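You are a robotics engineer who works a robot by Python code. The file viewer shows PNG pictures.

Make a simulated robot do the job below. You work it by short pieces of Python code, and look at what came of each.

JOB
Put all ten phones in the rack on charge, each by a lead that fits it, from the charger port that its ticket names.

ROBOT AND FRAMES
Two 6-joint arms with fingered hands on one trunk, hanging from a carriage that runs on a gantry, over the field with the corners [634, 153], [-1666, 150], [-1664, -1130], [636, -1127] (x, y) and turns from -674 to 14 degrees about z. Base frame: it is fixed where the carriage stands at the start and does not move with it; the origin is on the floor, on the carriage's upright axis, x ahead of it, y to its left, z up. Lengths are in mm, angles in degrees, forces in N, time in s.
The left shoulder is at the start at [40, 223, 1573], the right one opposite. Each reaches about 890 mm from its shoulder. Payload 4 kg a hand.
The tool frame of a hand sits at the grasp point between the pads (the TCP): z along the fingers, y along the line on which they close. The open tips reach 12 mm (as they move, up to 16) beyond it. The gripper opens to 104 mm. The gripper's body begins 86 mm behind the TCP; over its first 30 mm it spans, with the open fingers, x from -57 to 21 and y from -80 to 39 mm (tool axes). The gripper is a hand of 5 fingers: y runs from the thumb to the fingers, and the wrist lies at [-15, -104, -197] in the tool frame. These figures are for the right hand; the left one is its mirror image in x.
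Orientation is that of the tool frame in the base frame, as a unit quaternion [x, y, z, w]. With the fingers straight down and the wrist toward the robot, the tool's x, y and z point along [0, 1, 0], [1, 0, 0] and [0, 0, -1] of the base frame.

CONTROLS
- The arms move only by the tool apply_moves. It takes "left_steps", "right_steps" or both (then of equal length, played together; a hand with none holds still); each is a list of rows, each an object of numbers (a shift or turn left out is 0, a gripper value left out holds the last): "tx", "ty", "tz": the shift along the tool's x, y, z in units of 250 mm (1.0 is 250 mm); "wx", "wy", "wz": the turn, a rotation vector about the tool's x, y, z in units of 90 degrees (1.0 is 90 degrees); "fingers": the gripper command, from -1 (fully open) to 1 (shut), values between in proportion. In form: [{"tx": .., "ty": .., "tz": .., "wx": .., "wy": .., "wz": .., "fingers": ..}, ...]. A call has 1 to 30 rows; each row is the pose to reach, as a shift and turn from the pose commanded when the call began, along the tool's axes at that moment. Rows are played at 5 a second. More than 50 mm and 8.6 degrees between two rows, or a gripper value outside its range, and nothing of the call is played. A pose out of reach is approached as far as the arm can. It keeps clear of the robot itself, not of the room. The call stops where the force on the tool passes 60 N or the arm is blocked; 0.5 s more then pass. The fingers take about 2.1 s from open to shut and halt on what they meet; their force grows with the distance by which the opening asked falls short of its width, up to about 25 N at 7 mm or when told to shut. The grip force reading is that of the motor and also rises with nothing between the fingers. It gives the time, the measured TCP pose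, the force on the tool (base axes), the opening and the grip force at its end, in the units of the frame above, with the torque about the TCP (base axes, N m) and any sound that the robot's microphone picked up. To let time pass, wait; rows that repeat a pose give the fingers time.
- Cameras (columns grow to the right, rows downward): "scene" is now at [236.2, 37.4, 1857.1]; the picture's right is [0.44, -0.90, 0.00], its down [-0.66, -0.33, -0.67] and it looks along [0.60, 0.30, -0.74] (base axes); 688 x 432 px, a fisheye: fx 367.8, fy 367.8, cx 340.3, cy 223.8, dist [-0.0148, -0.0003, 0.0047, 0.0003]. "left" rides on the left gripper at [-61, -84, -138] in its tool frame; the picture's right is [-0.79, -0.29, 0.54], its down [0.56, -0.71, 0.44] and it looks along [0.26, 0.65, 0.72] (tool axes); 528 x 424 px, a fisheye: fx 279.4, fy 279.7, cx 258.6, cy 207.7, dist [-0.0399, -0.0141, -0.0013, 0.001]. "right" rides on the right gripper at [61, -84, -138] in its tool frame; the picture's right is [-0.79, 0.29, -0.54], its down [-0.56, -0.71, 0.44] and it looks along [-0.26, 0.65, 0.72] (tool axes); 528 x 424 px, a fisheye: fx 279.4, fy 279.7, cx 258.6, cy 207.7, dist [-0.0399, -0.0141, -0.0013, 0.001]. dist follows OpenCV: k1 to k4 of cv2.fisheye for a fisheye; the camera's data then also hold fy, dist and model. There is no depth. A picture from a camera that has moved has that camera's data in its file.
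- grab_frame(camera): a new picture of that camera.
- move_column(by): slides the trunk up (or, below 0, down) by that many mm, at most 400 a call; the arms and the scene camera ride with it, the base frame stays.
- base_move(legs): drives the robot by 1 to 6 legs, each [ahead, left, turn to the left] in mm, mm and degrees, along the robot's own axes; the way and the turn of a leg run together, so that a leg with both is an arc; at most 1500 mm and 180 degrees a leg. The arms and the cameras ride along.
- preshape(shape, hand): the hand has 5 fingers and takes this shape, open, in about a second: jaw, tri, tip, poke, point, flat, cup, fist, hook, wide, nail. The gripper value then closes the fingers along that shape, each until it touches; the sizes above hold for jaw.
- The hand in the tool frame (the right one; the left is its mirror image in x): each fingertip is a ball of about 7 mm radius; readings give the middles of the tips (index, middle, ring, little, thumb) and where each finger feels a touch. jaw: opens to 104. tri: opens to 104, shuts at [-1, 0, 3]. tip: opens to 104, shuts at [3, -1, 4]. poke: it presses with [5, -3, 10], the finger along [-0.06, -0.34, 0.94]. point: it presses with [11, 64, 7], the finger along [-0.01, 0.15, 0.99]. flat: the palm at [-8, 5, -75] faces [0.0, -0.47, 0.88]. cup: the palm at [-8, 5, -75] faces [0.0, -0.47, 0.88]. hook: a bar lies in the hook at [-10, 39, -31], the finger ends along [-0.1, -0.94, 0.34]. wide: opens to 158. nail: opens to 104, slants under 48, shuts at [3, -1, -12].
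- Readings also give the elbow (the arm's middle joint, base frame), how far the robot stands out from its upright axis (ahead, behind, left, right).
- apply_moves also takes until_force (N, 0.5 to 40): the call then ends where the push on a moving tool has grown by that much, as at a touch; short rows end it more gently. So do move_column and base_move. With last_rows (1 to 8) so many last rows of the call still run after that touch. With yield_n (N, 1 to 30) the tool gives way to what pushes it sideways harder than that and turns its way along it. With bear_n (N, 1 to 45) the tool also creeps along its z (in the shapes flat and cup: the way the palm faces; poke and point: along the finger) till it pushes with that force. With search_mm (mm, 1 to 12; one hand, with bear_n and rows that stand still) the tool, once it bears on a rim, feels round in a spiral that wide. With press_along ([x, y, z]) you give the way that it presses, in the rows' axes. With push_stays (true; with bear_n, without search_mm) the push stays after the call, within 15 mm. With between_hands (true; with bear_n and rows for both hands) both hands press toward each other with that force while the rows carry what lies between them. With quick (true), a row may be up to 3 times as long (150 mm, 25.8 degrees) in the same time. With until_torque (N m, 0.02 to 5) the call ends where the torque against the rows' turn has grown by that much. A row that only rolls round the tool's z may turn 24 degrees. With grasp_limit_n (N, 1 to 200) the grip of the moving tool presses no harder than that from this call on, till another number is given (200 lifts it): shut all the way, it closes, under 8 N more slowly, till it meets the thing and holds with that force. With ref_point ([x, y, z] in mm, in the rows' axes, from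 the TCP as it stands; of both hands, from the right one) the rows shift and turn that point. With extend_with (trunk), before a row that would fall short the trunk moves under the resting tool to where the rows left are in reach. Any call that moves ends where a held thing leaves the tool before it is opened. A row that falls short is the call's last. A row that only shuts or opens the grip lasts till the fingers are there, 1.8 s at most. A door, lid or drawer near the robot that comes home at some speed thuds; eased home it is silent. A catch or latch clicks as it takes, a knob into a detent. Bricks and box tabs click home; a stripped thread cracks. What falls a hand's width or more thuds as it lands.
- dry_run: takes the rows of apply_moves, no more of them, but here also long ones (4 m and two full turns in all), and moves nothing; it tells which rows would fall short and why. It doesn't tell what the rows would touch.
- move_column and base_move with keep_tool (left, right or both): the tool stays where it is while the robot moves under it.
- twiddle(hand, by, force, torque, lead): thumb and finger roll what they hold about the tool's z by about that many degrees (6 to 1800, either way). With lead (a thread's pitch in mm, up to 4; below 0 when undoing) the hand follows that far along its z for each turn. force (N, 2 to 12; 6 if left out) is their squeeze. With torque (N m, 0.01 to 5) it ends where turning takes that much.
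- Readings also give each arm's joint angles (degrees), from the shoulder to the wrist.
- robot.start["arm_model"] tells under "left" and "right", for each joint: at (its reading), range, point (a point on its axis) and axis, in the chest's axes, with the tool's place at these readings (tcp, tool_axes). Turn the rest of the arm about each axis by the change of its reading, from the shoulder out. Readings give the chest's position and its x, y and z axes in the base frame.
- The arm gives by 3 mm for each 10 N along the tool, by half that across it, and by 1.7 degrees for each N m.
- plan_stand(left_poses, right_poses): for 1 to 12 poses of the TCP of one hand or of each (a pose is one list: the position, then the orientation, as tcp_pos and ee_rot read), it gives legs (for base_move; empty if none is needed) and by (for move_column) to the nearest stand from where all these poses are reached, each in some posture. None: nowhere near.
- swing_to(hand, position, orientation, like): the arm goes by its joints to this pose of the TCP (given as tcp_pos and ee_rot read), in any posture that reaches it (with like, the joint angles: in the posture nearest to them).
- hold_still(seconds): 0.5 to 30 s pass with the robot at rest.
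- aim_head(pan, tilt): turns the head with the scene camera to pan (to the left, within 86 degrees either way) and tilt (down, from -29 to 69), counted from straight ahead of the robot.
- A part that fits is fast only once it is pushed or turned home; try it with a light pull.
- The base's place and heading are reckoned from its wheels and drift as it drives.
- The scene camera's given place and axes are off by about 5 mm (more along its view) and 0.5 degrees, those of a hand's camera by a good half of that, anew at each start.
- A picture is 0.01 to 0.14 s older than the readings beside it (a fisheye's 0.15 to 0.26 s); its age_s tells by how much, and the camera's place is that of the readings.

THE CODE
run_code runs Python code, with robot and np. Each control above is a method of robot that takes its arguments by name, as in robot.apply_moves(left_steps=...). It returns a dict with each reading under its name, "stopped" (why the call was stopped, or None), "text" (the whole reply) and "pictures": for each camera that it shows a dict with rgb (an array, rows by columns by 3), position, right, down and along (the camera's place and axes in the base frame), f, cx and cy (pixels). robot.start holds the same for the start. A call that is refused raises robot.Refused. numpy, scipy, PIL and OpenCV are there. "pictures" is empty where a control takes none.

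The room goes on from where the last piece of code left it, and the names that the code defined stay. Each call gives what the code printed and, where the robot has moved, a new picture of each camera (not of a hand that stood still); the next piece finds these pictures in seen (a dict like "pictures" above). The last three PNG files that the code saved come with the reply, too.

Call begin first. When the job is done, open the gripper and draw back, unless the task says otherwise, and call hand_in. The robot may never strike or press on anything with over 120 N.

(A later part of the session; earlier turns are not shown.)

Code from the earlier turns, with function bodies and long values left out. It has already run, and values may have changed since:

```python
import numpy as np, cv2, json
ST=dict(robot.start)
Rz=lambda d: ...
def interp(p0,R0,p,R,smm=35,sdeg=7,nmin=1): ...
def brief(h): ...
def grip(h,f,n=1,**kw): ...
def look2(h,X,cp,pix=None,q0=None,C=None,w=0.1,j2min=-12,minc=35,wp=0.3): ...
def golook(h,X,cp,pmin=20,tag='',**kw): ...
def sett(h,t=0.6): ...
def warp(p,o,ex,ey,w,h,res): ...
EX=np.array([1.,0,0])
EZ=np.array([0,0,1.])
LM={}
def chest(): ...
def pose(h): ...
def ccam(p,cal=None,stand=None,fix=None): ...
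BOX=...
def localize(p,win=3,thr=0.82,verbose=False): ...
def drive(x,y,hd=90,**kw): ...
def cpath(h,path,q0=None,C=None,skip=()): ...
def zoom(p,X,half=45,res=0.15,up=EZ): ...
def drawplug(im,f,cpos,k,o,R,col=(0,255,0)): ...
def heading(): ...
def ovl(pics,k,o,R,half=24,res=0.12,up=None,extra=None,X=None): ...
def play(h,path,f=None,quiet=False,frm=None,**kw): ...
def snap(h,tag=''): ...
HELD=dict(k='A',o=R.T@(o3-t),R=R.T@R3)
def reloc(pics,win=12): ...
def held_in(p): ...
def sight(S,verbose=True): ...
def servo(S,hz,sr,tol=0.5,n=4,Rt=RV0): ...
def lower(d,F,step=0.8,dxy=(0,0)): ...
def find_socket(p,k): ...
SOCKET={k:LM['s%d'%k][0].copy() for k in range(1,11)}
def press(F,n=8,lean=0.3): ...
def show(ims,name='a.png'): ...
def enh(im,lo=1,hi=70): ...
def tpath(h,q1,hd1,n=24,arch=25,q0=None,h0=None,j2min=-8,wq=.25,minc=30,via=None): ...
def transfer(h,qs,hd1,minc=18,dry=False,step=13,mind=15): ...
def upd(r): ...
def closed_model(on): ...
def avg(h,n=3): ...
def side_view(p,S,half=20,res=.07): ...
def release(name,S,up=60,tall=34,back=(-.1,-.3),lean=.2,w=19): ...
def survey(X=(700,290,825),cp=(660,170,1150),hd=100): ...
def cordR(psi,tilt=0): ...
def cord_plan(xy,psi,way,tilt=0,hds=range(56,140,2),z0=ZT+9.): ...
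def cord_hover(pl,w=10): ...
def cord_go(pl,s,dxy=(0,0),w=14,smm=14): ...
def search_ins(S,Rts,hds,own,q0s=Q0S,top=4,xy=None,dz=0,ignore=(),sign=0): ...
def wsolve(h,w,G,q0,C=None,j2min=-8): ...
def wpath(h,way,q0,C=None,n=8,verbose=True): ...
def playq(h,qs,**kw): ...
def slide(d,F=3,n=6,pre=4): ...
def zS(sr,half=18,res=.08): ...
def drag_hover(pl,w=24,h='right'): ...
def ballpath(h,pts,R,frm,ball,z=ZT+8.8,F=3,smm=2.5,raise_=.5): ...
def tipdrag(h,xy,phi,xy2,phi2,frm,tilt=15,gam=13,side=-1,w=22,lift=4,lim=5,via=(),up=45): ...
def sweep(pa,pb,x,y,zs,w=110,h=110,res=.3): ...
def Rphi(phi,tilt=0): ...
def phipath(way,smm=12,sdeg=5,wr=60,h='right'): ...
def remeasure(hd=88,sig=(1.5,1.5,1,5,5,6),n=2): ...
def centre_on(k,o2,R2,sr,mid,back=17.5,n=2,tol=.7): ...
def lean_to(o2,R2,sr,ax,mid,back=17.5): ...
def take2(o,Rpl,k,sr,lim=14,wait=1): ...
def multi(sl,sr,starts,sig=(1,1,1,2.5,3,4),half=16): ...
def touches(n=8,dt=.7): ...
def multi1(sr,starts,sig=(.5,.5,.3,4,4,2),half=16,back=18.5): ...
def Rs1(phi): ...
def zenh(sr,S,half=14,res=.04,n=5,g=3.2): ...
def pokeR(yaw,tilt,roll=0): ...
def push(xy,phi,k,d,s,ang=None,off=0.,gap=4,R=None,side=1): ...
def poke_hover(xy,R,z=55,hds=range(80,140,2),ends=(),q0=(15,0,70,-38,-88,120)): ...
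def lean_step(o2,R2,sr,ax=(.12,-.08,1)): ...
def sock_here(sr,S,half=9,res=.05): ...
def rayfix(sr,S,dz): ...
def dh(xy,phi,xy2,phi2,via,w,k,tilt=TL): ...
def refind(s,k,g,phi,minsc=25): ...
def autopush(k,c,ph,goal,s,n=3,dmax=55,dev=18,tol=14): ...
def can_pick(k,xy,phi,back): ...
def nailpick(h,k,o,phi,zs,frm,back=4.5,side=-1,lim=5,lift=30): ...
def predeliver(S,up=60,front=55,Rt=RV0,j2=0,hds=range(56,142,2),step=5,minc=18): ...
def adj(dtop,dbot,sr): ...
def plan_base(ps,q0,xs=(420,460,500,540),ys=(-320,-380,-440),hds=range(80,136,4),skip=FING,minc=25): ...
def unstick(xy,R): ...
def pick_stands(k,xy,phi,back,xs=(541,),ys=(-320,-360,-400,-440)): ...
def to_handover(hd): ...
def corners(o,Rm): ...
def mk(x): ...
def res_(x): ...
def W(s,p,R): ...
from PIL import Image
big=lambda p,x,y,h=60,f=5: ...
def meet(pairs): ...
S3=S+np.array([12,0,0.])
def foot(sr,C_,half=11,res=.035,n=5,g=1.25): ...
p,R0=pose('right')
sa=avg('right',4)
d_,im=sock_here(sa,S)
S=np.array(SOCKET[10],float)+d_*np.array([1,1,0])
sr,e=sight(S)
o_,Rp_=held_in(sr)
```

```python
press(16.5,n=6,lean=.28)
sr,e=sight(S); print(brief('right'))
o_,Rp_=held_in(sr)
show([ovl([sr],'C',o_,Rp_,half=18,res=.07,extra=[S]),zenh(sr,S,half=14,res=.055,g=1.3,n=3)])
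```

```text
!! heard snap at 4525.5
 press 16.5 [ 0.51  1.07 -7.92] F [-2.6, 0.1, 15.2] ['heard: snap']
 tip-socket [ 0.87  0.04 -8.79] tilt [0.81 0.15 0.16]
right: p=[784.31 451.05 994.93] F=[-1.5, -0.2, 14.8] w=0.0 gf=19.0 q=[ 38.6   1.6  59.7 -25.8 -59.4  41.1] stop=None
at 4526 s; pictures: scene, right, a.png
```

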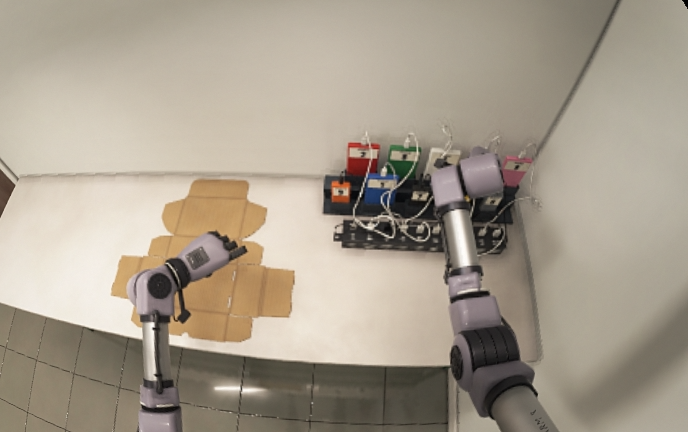

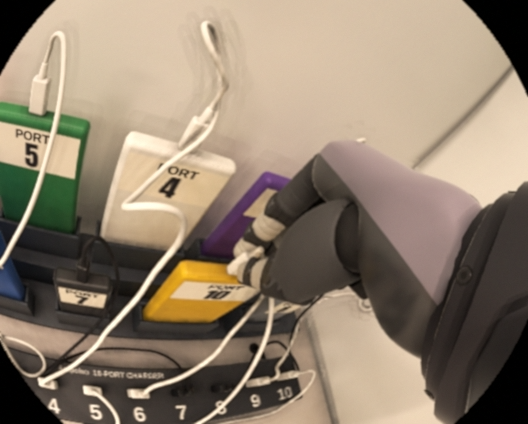

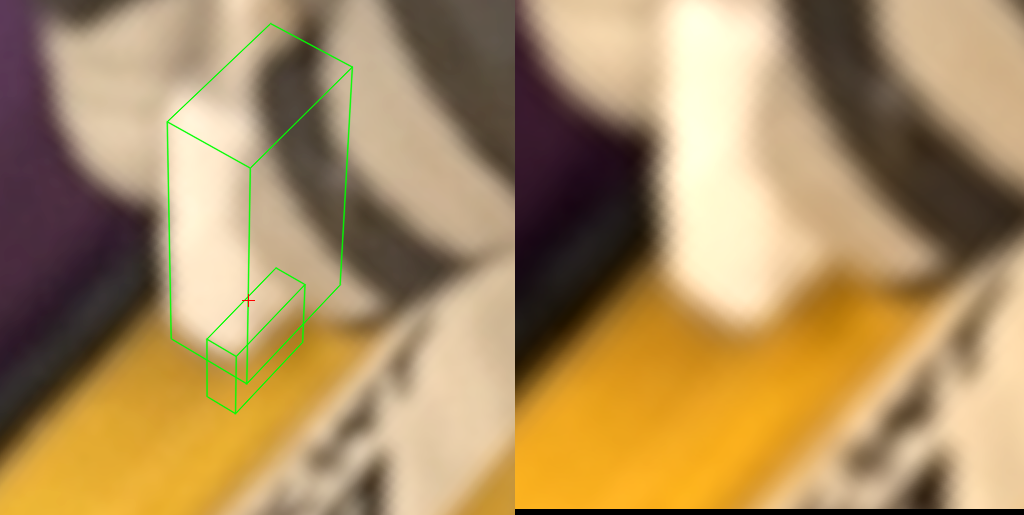

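```python
press(19,n=4,lean=.28); sr,e=sight(S)
s=release('C10',S,up=45,tall=44,w=14)
Image.fromarray(cv2.resize(s['rgb'][150:424,100:420],None,fx=3,fy=3,interpolation=cv2.INTER_CUBIC)).save('a.png')
```

```text
press 19 [ 0.   0.3 -0.5] F [-2.4, 0.1, 18.4] []
 tip-socket [ 0.78  0.31 -9.26] tilt [1.1  0.15 0.18]
 unloaded [-0.4  0.6  2.9] 3
 open [-0.5, 0.1, -0.1] ([[7.4, 13.7, 3.7], [-10.3, 13.9, 3.6], [0.5, -15.1, 2.0]], None)
right: p=[ 782.99  444.18 1039.08] F=[-1.2, -0.2, -0.1] w=14.4 gf=0.2 q=[ 40.    1.3  66.3 -24.2 -67.3  37.1] stop=None None
at 4536 s; pictures: scene, right, a.png
```

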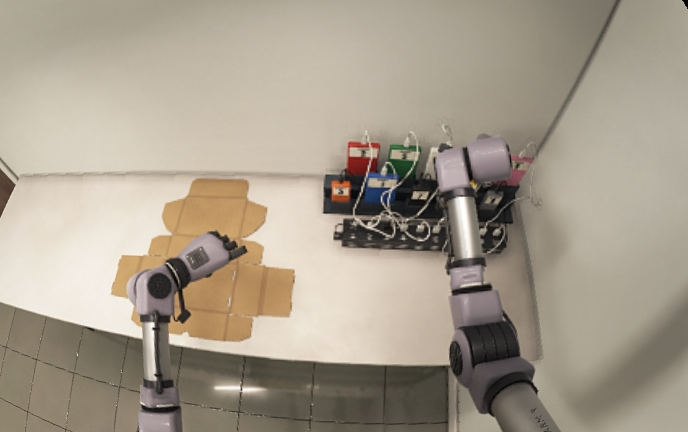

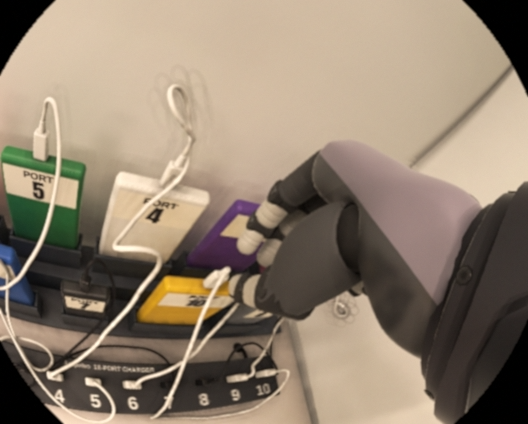

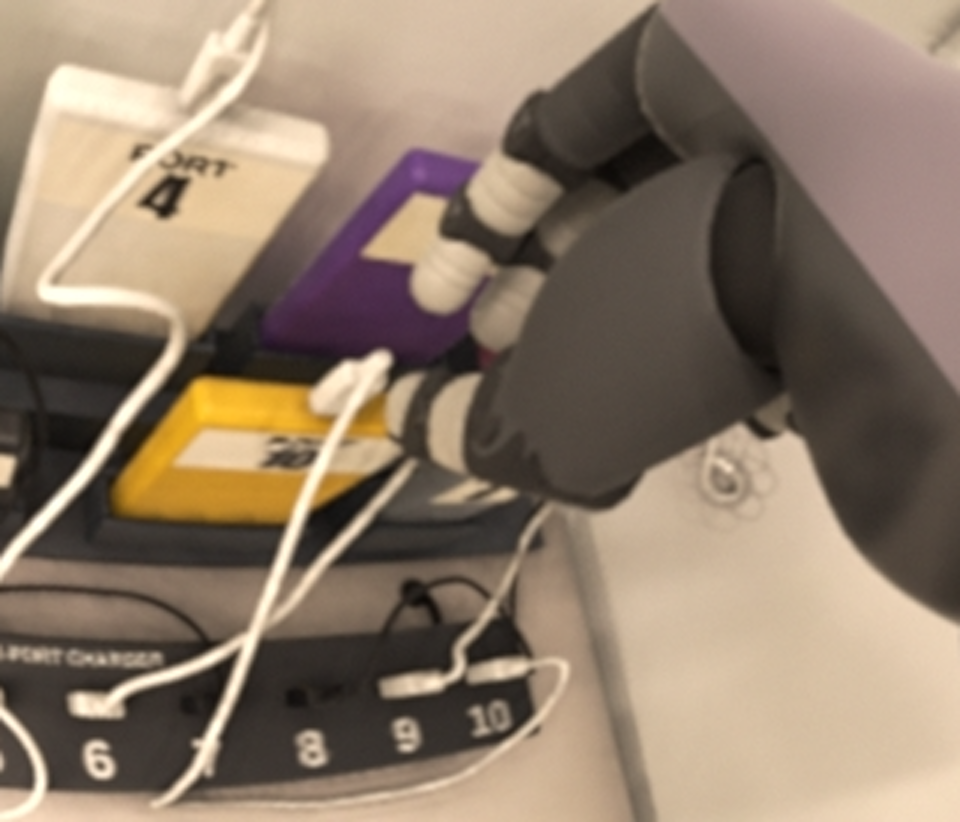

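```python
p,R0=pose('right')
play('right',[(p+[0,-.35*d,d],R0) for d in (12,26,42,60,80)]+[(p+[0,-28-d,80],R0) for d in (20,45,70,95)],until_force=4); sett('right',.5)
print(brief('right'),ST['right_touch']); closed_model(False)
```

```text
right: p=[ 783.21  320.58 1119.16] F=[-0.3, 0.1, 0.5] w=14.4 gf=0.1 q=[ 28.3  -0.8 104.9 -24.4 -92.1  26.1] stop=None None
at 4544 s; pictures: scene, right
```

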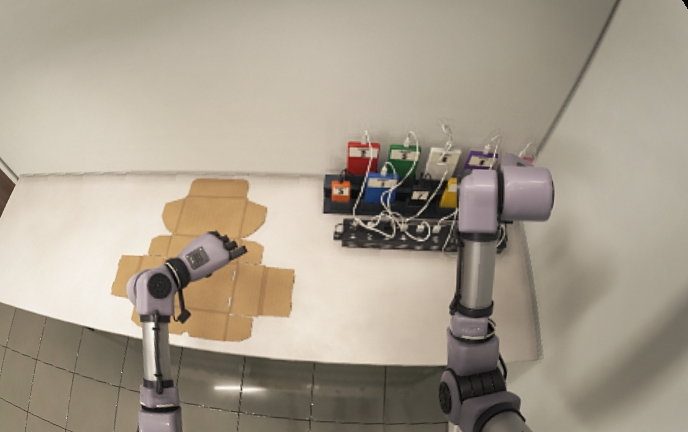

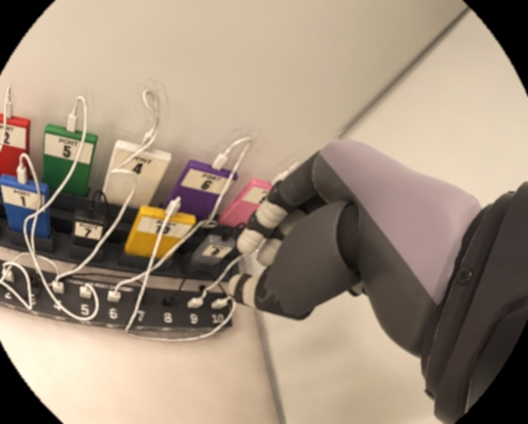

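```python
BOX['cords']=[[470,300,800],[990,530,1075]]
p,R0=pose('right'); play('right',interp(p,R0,p+[-10,-110,0],R0,smm=25),until_force=5)
V1=golook('right',(850,450,960),(800,170,1040),pix=(140,170),j2min=-6,q0=[0,5,100,90,-40,-60])
print(brief('right'))
```

```text
look right q [-10.  13.  96. -33. -44. 100.] tcp [879. 245. 916.] cam [ 798.  163. 1044.] pix [102. 126.] [(34, 'cords', 'i0')]
  too close (13, 'cords', 'i1')
right: p=[ 770.54  209.68 1119.06] F=[-1.1, 0.7, 0.3] w=14.4 gf=0.1 q=[ 15.8 -10.  126.6 -32.9 -97.7  17.3] stop=None
at 4549 s; pictures: scene, right
```

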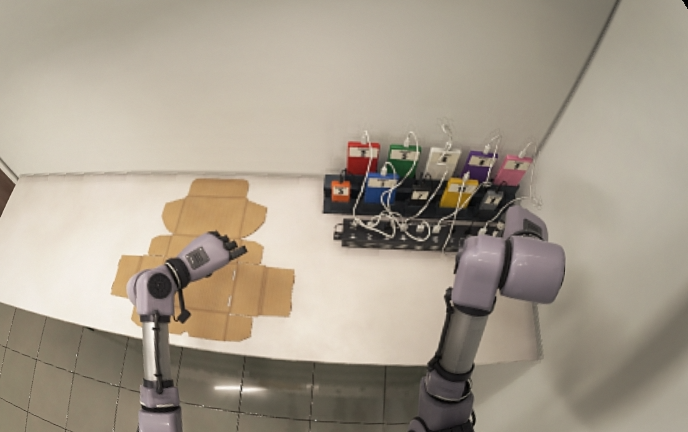

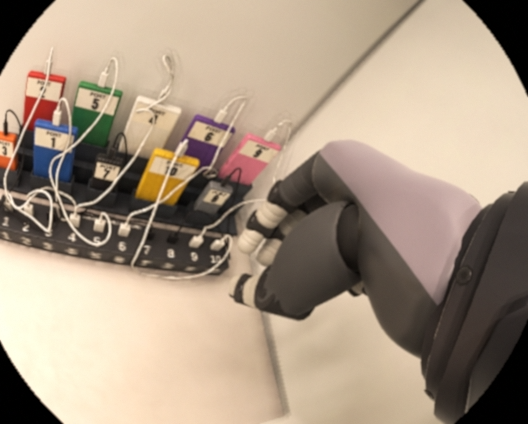

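```python
def lowlook(X,cp,hd,pix=(140,200),h='right',q0=(0,10,100,-20,-55,30)):
    C=(chest()[0],Rz(hd)); q=look2(h,np.array(X,float),np.array(cp,float),pix=pix,q0=list(q0),C=C,j2min=-6,w=.05)
    transfer(h,tpath(h,q,hd,arch=0,minc=45),hd,step=10,minc=20); sett(h,.6); s=avg(h,4); reloc([s]); return s
V1=lowlook((840,440,950),(780,170,1020),98)
def front(p,X,w,h,res=.25):
    im=warp(ccam(p),np.array(X,float),EX,EZ,w,h,res).astype(float); return np.ascontiguousarray((255*(im/255)**.8).astype(np.uint8))
show([front(V1,(830,450,965),340,260)])
```

```text
look right q [ -9.   8.  87. -57. -42. 129.] tcp [868. 247. 905.] cam [ 777.  162. 1024.] pix [ 79. 173.] [(33, 'cords', 'i0')]
 plan [[868, 247, 905]] (33, 'cords', 'i0') 328 j2 -10
stand [-1.33 -1.13  0.18] n [9] rms 0.45
at 4555 s; pictures: scene, right, a.png
```

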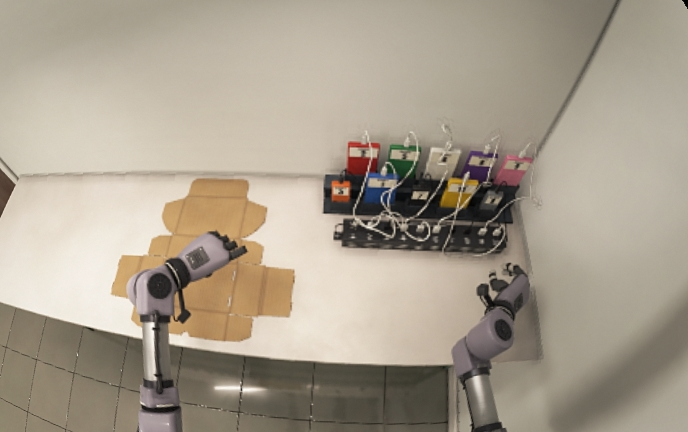

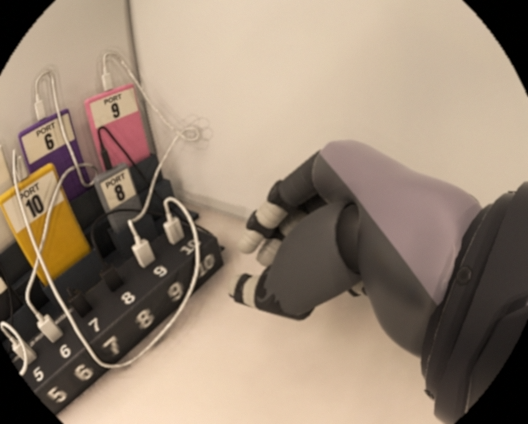

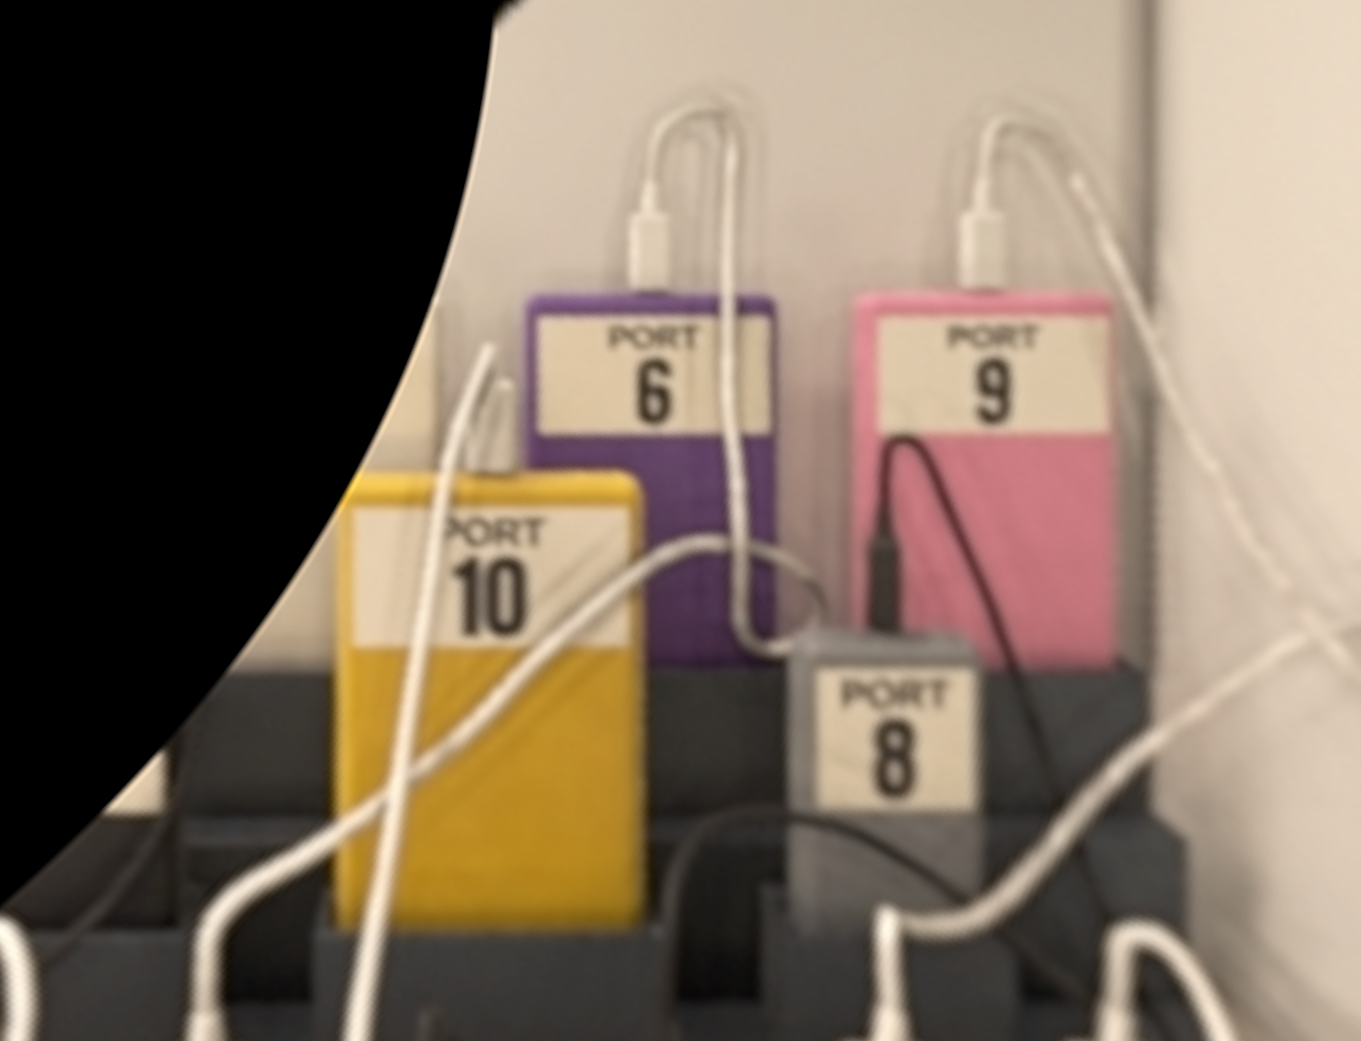

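```python
c0_=chest()[0].copy(); hd_=heading()
drive(c0_[0]-170,c0_[1],hd=hd_); V2=avg('right',4); reloc([V2])
drive(c0_[0]-340,c0_[1],hd=hd_); V3=avg('right',4); reloc([V3])
show([front(V2,(700,450,965),300,260,.3),front(V3,(540,450,965),260,260,.3)],'a.png')
ims=[]
for V_,xs in((V3,(1,2,3)),(V2,(4,5,6,7)),(V1,(8,9,10))):
    for k_ in xs: ims.append(enh(zoom(V_,np.array(LM['p%d'%k_][0])+[0,0,10],24,.14)[0],1,99))
Image.fromarray(np.vstack([np.hstack(ims[:5]),np.hstack(ims[5:])])).save('b.png')
```

```text
drive None [ 361.71 -299.1  1382.8 ] 98.1
stand [-0.96 -0.61  0.09] n [15] rms 0.58
drive None [ 188.82 -300.42 1383.2 ] 97.8
stand [-1.02 -0.83  0.05] n [8] rms 0.54
at 4560 s; pictures: scene, right, left, a.png, b.png
```

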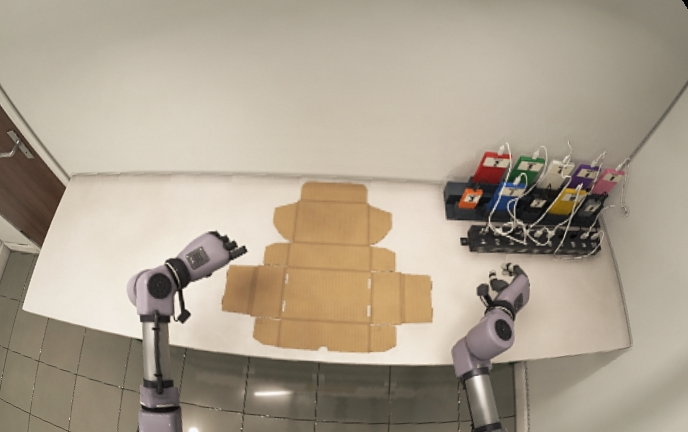

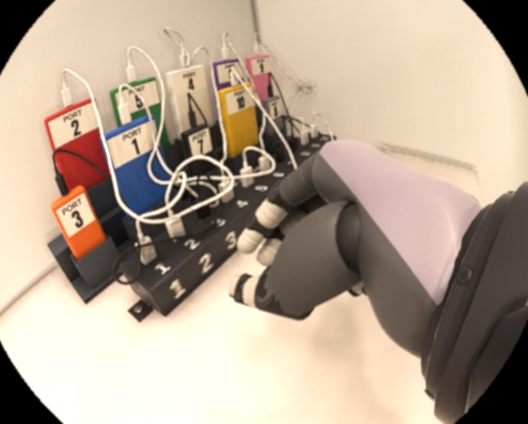

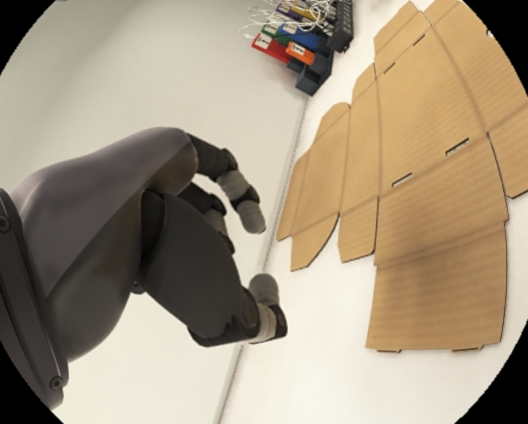

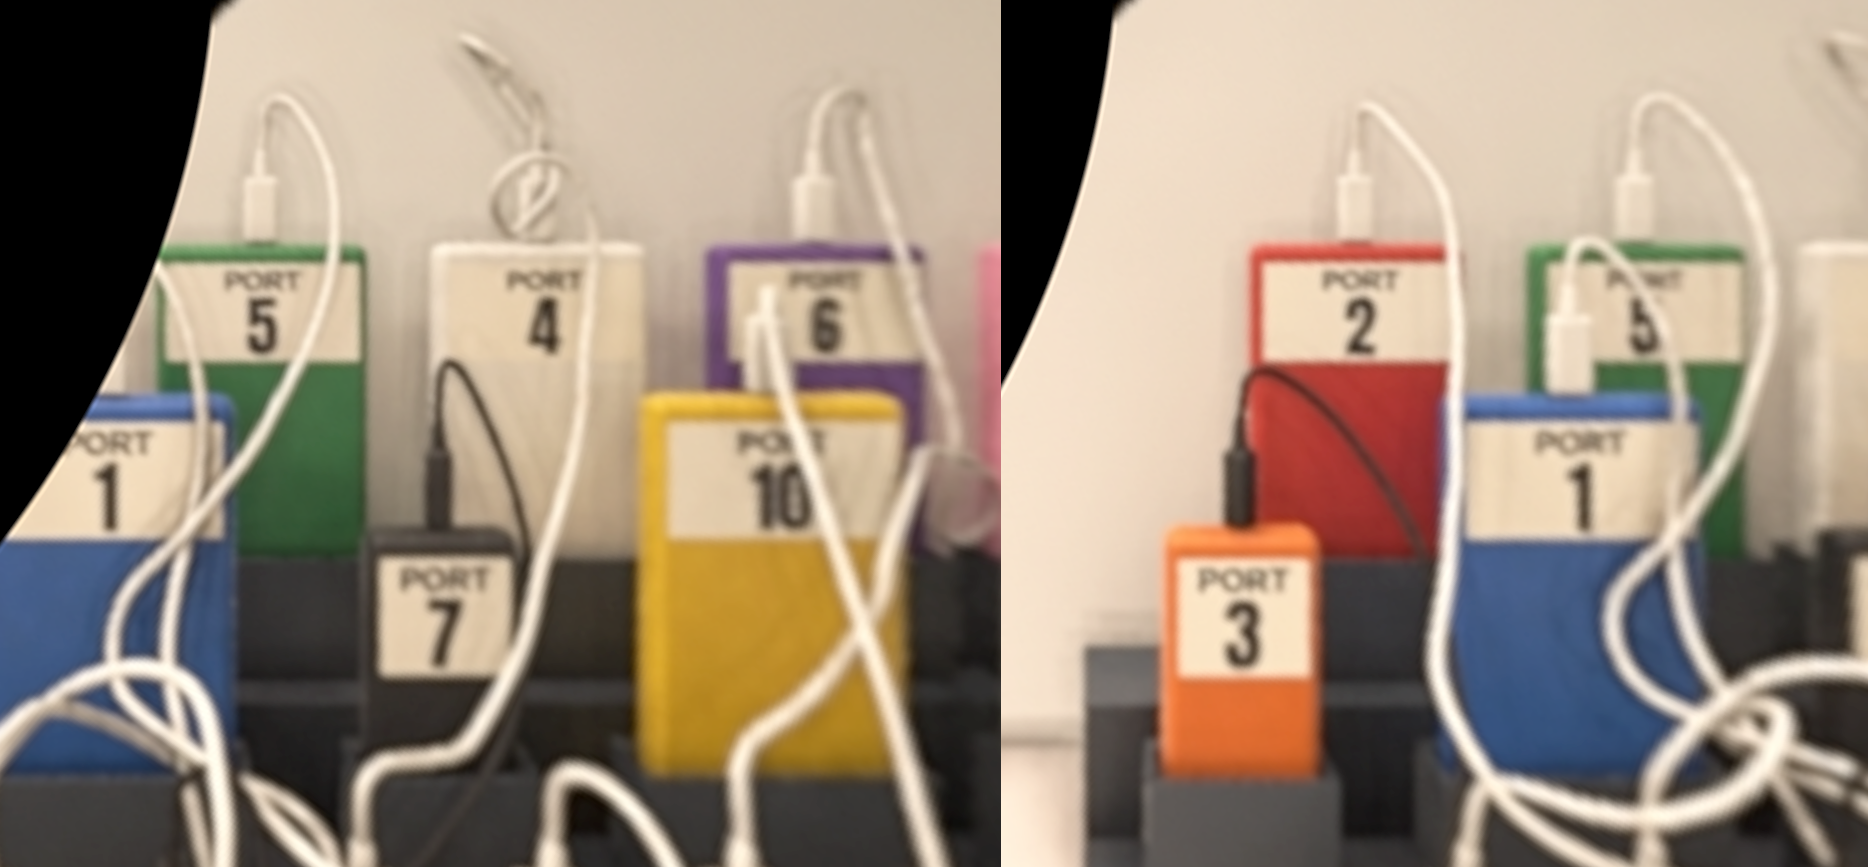

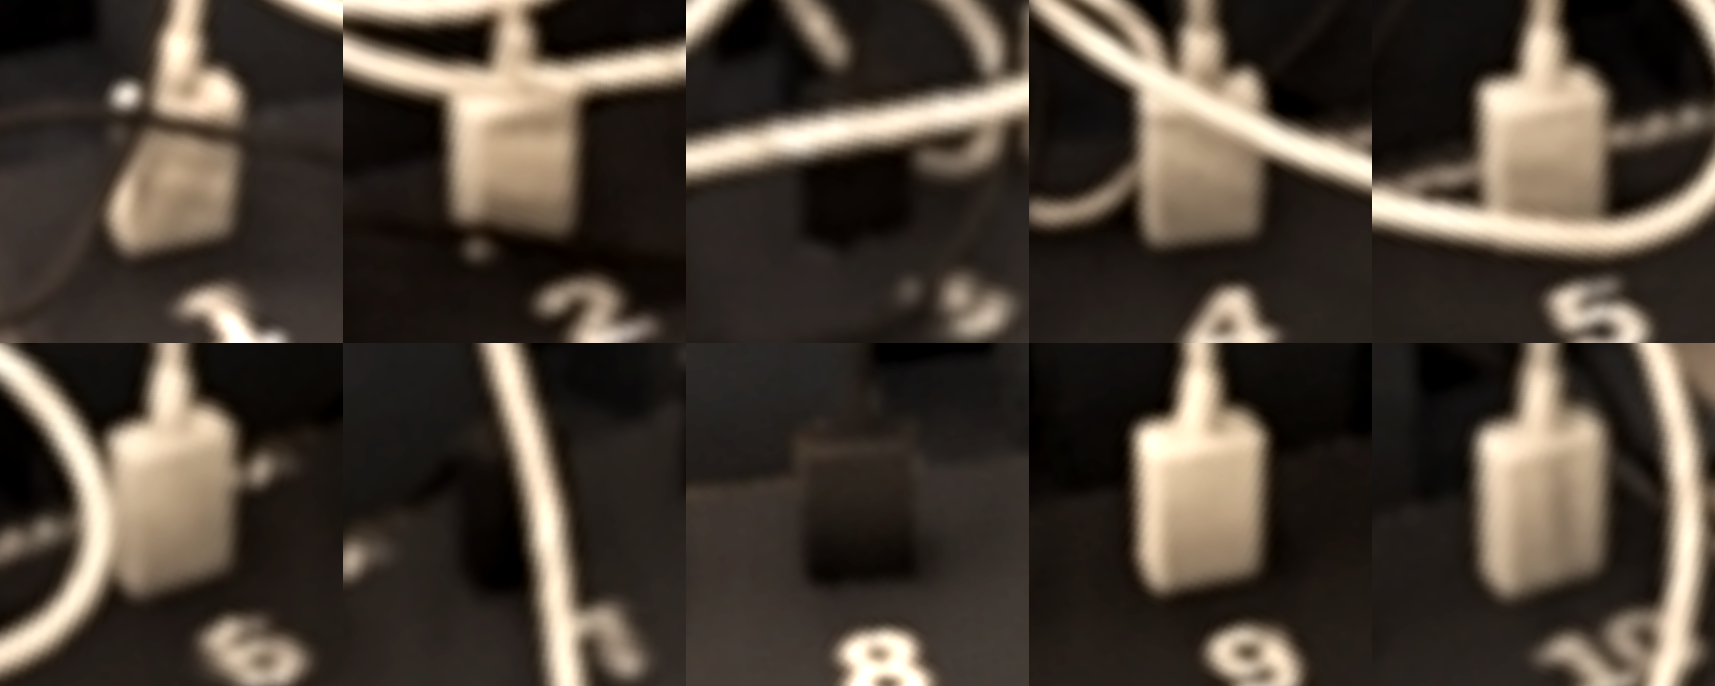

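```python
ims=[side_view(V_,np.array(SOCKET[k_],float),22,.11) for V_,k_ in((V3,4),(V2,4),(V2,5),(V1,10))]
show(ims,'a.png')
show([enh(zoom(V3,(560,390,890),110,.3)[0],1,99),enh(zoom(V2,(700,390,890),110,.3)[0],1,99)],'b.png')
```

```text
at 4560 s; pictures: a.png, b.png
```

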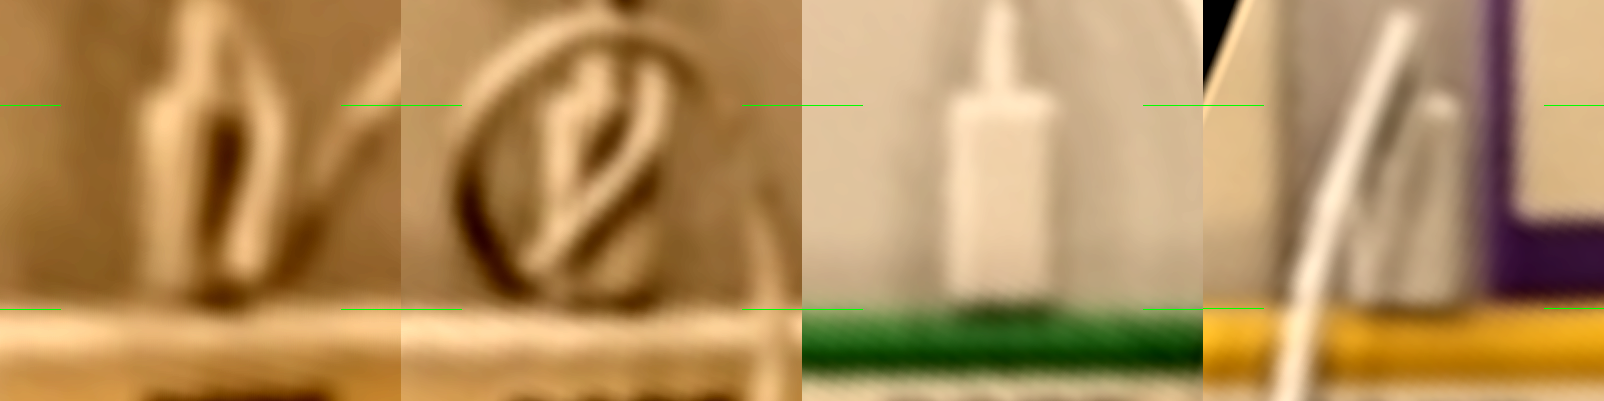

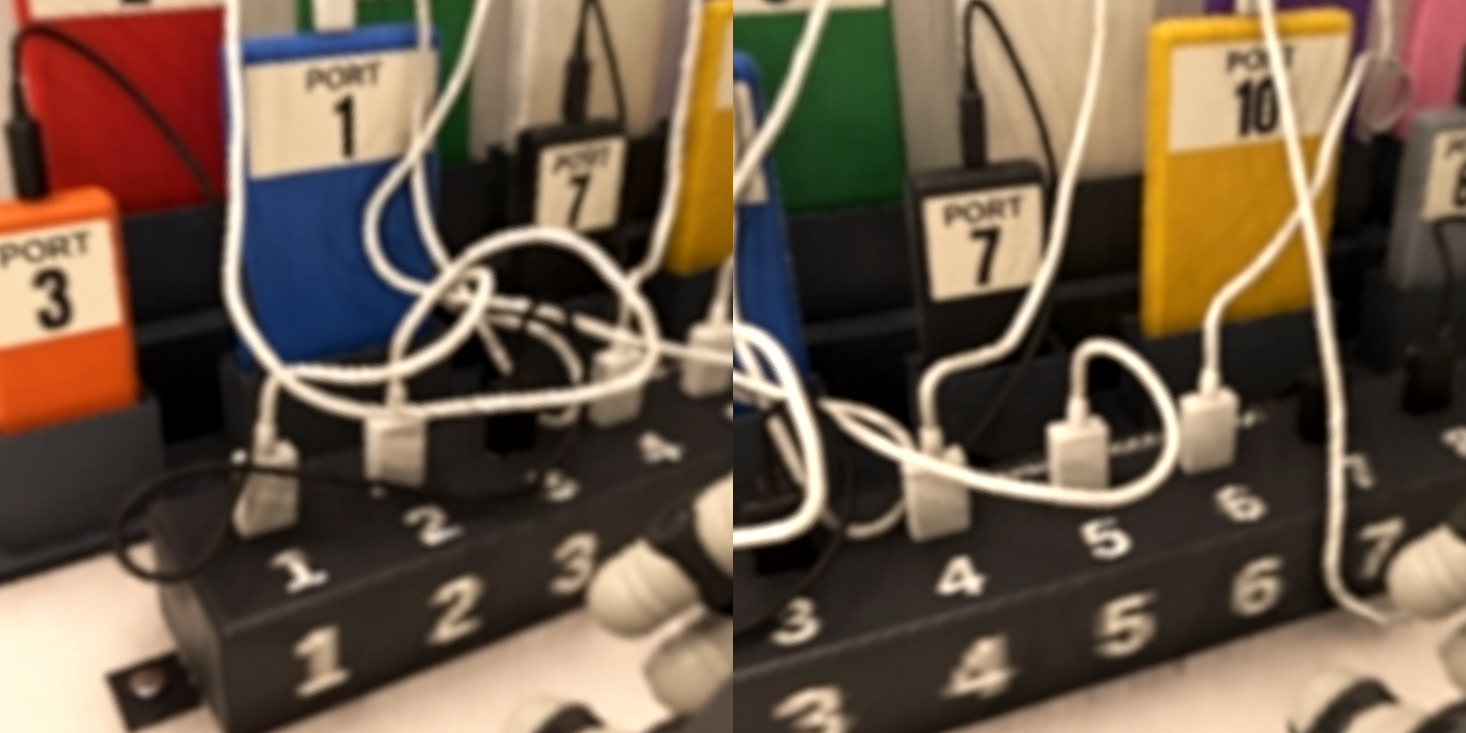

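```python
p,R0=pose('right'); print(cpath('right',[(p+[0,-60,40],R0),(p+[0,-90,130],R0)]))
play('right',interp(p,R0,p+[0,-60,40],R0,smm=20)+interp(p+[0,-60,40],R0,p+[0,-90,130],R0,smm=20),until_force=6)
drive(330,-440,hd=90)
grip('right',-1,2,grasp_limit_n=200); grip('left',-1,2,grasp_limit_n=200)
upd(robot.hold_still(seconds=5.))
print(brief('right'),ST['right_touch']); print(brief('left'),ST['left_touch'])
sc=snap('scene'); Image.fromarray(cv2.resize(sc['rgb'][90:300,360:640],None,fx=4,fy=4,interpolation=cv2.INTER_CUBIC)).save('a.png')
```

```text
{'E': np.float64(0.1), 'j2': 9, 'mg': 19, 'cl': (97, 'cords', 'i0'), 'q': array([-23.,   9., 125., -43., -59., 108.])}
drive None [ 332.83 -441.57 1382.4 ] 90.1
right: p=[ 731.76  -37.23 1035.88] F=[0.4, 0.0, -0.6] w=101.6 gf=0.1 q=[-22.7   9.8 125.2 -42.7 -59.9 107.6] stop=None None
left: p=[123.04 135.98 932.19] F=[-0.1, 0.1, 0.6] w=96.9 gf=0.1 q=[ 10.9  11.9  94.2  60.  -59.7 -80.3] stop=None None
at 4583 s; pictures: scene, right, left, a.png
```

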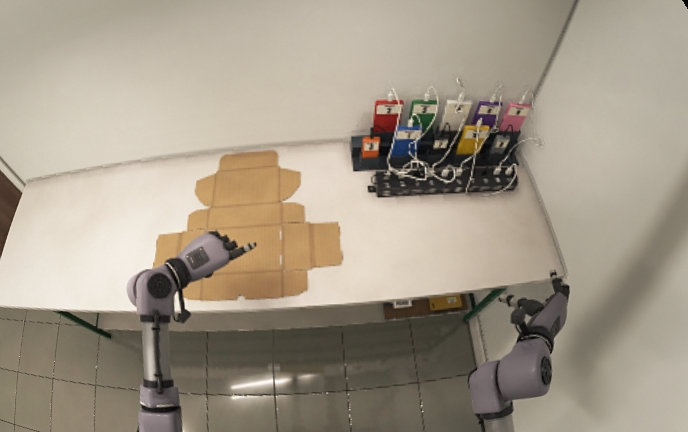

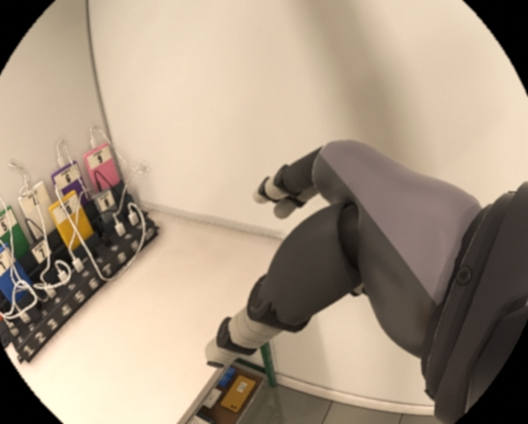

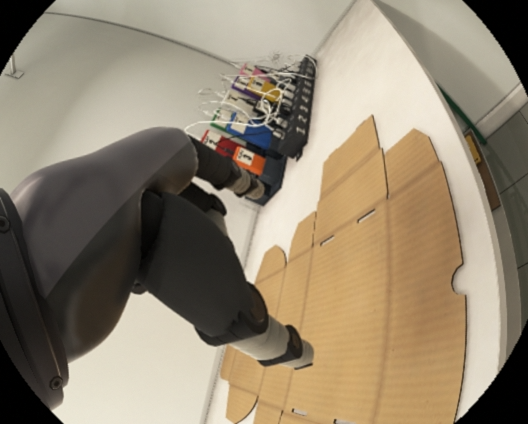

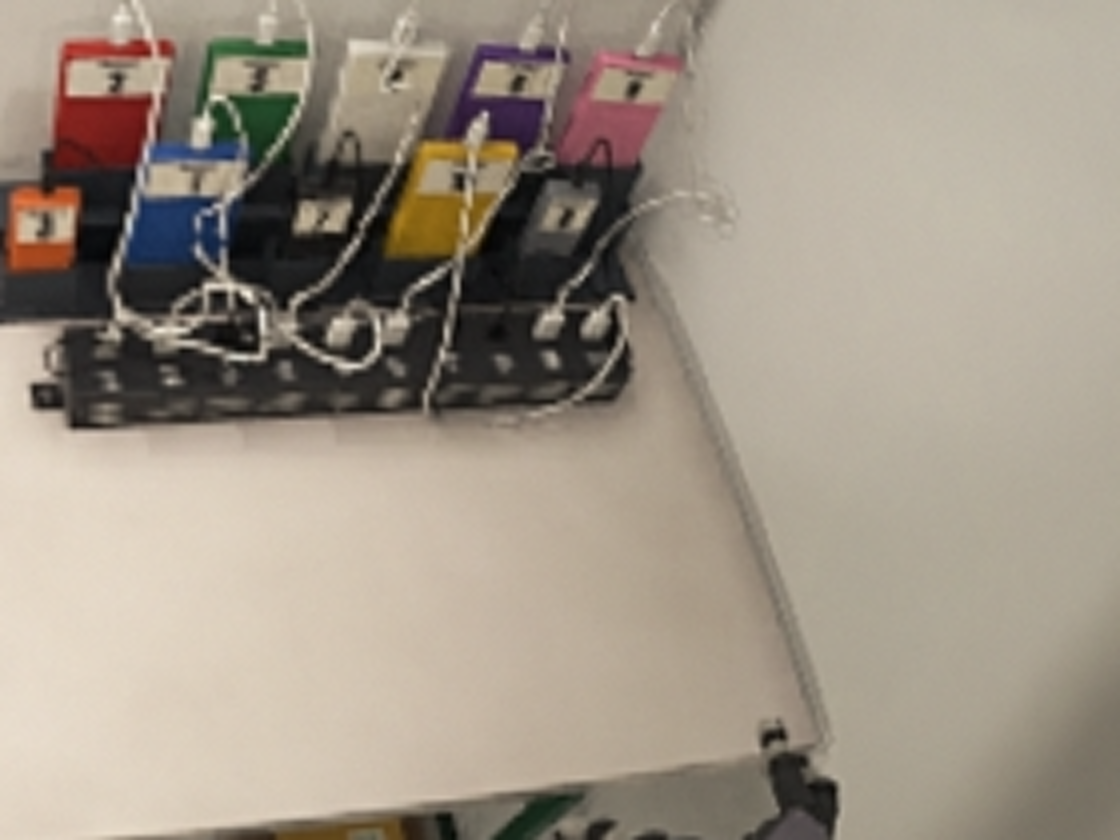

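Request:
hand_in()

```text
Handed in.
```

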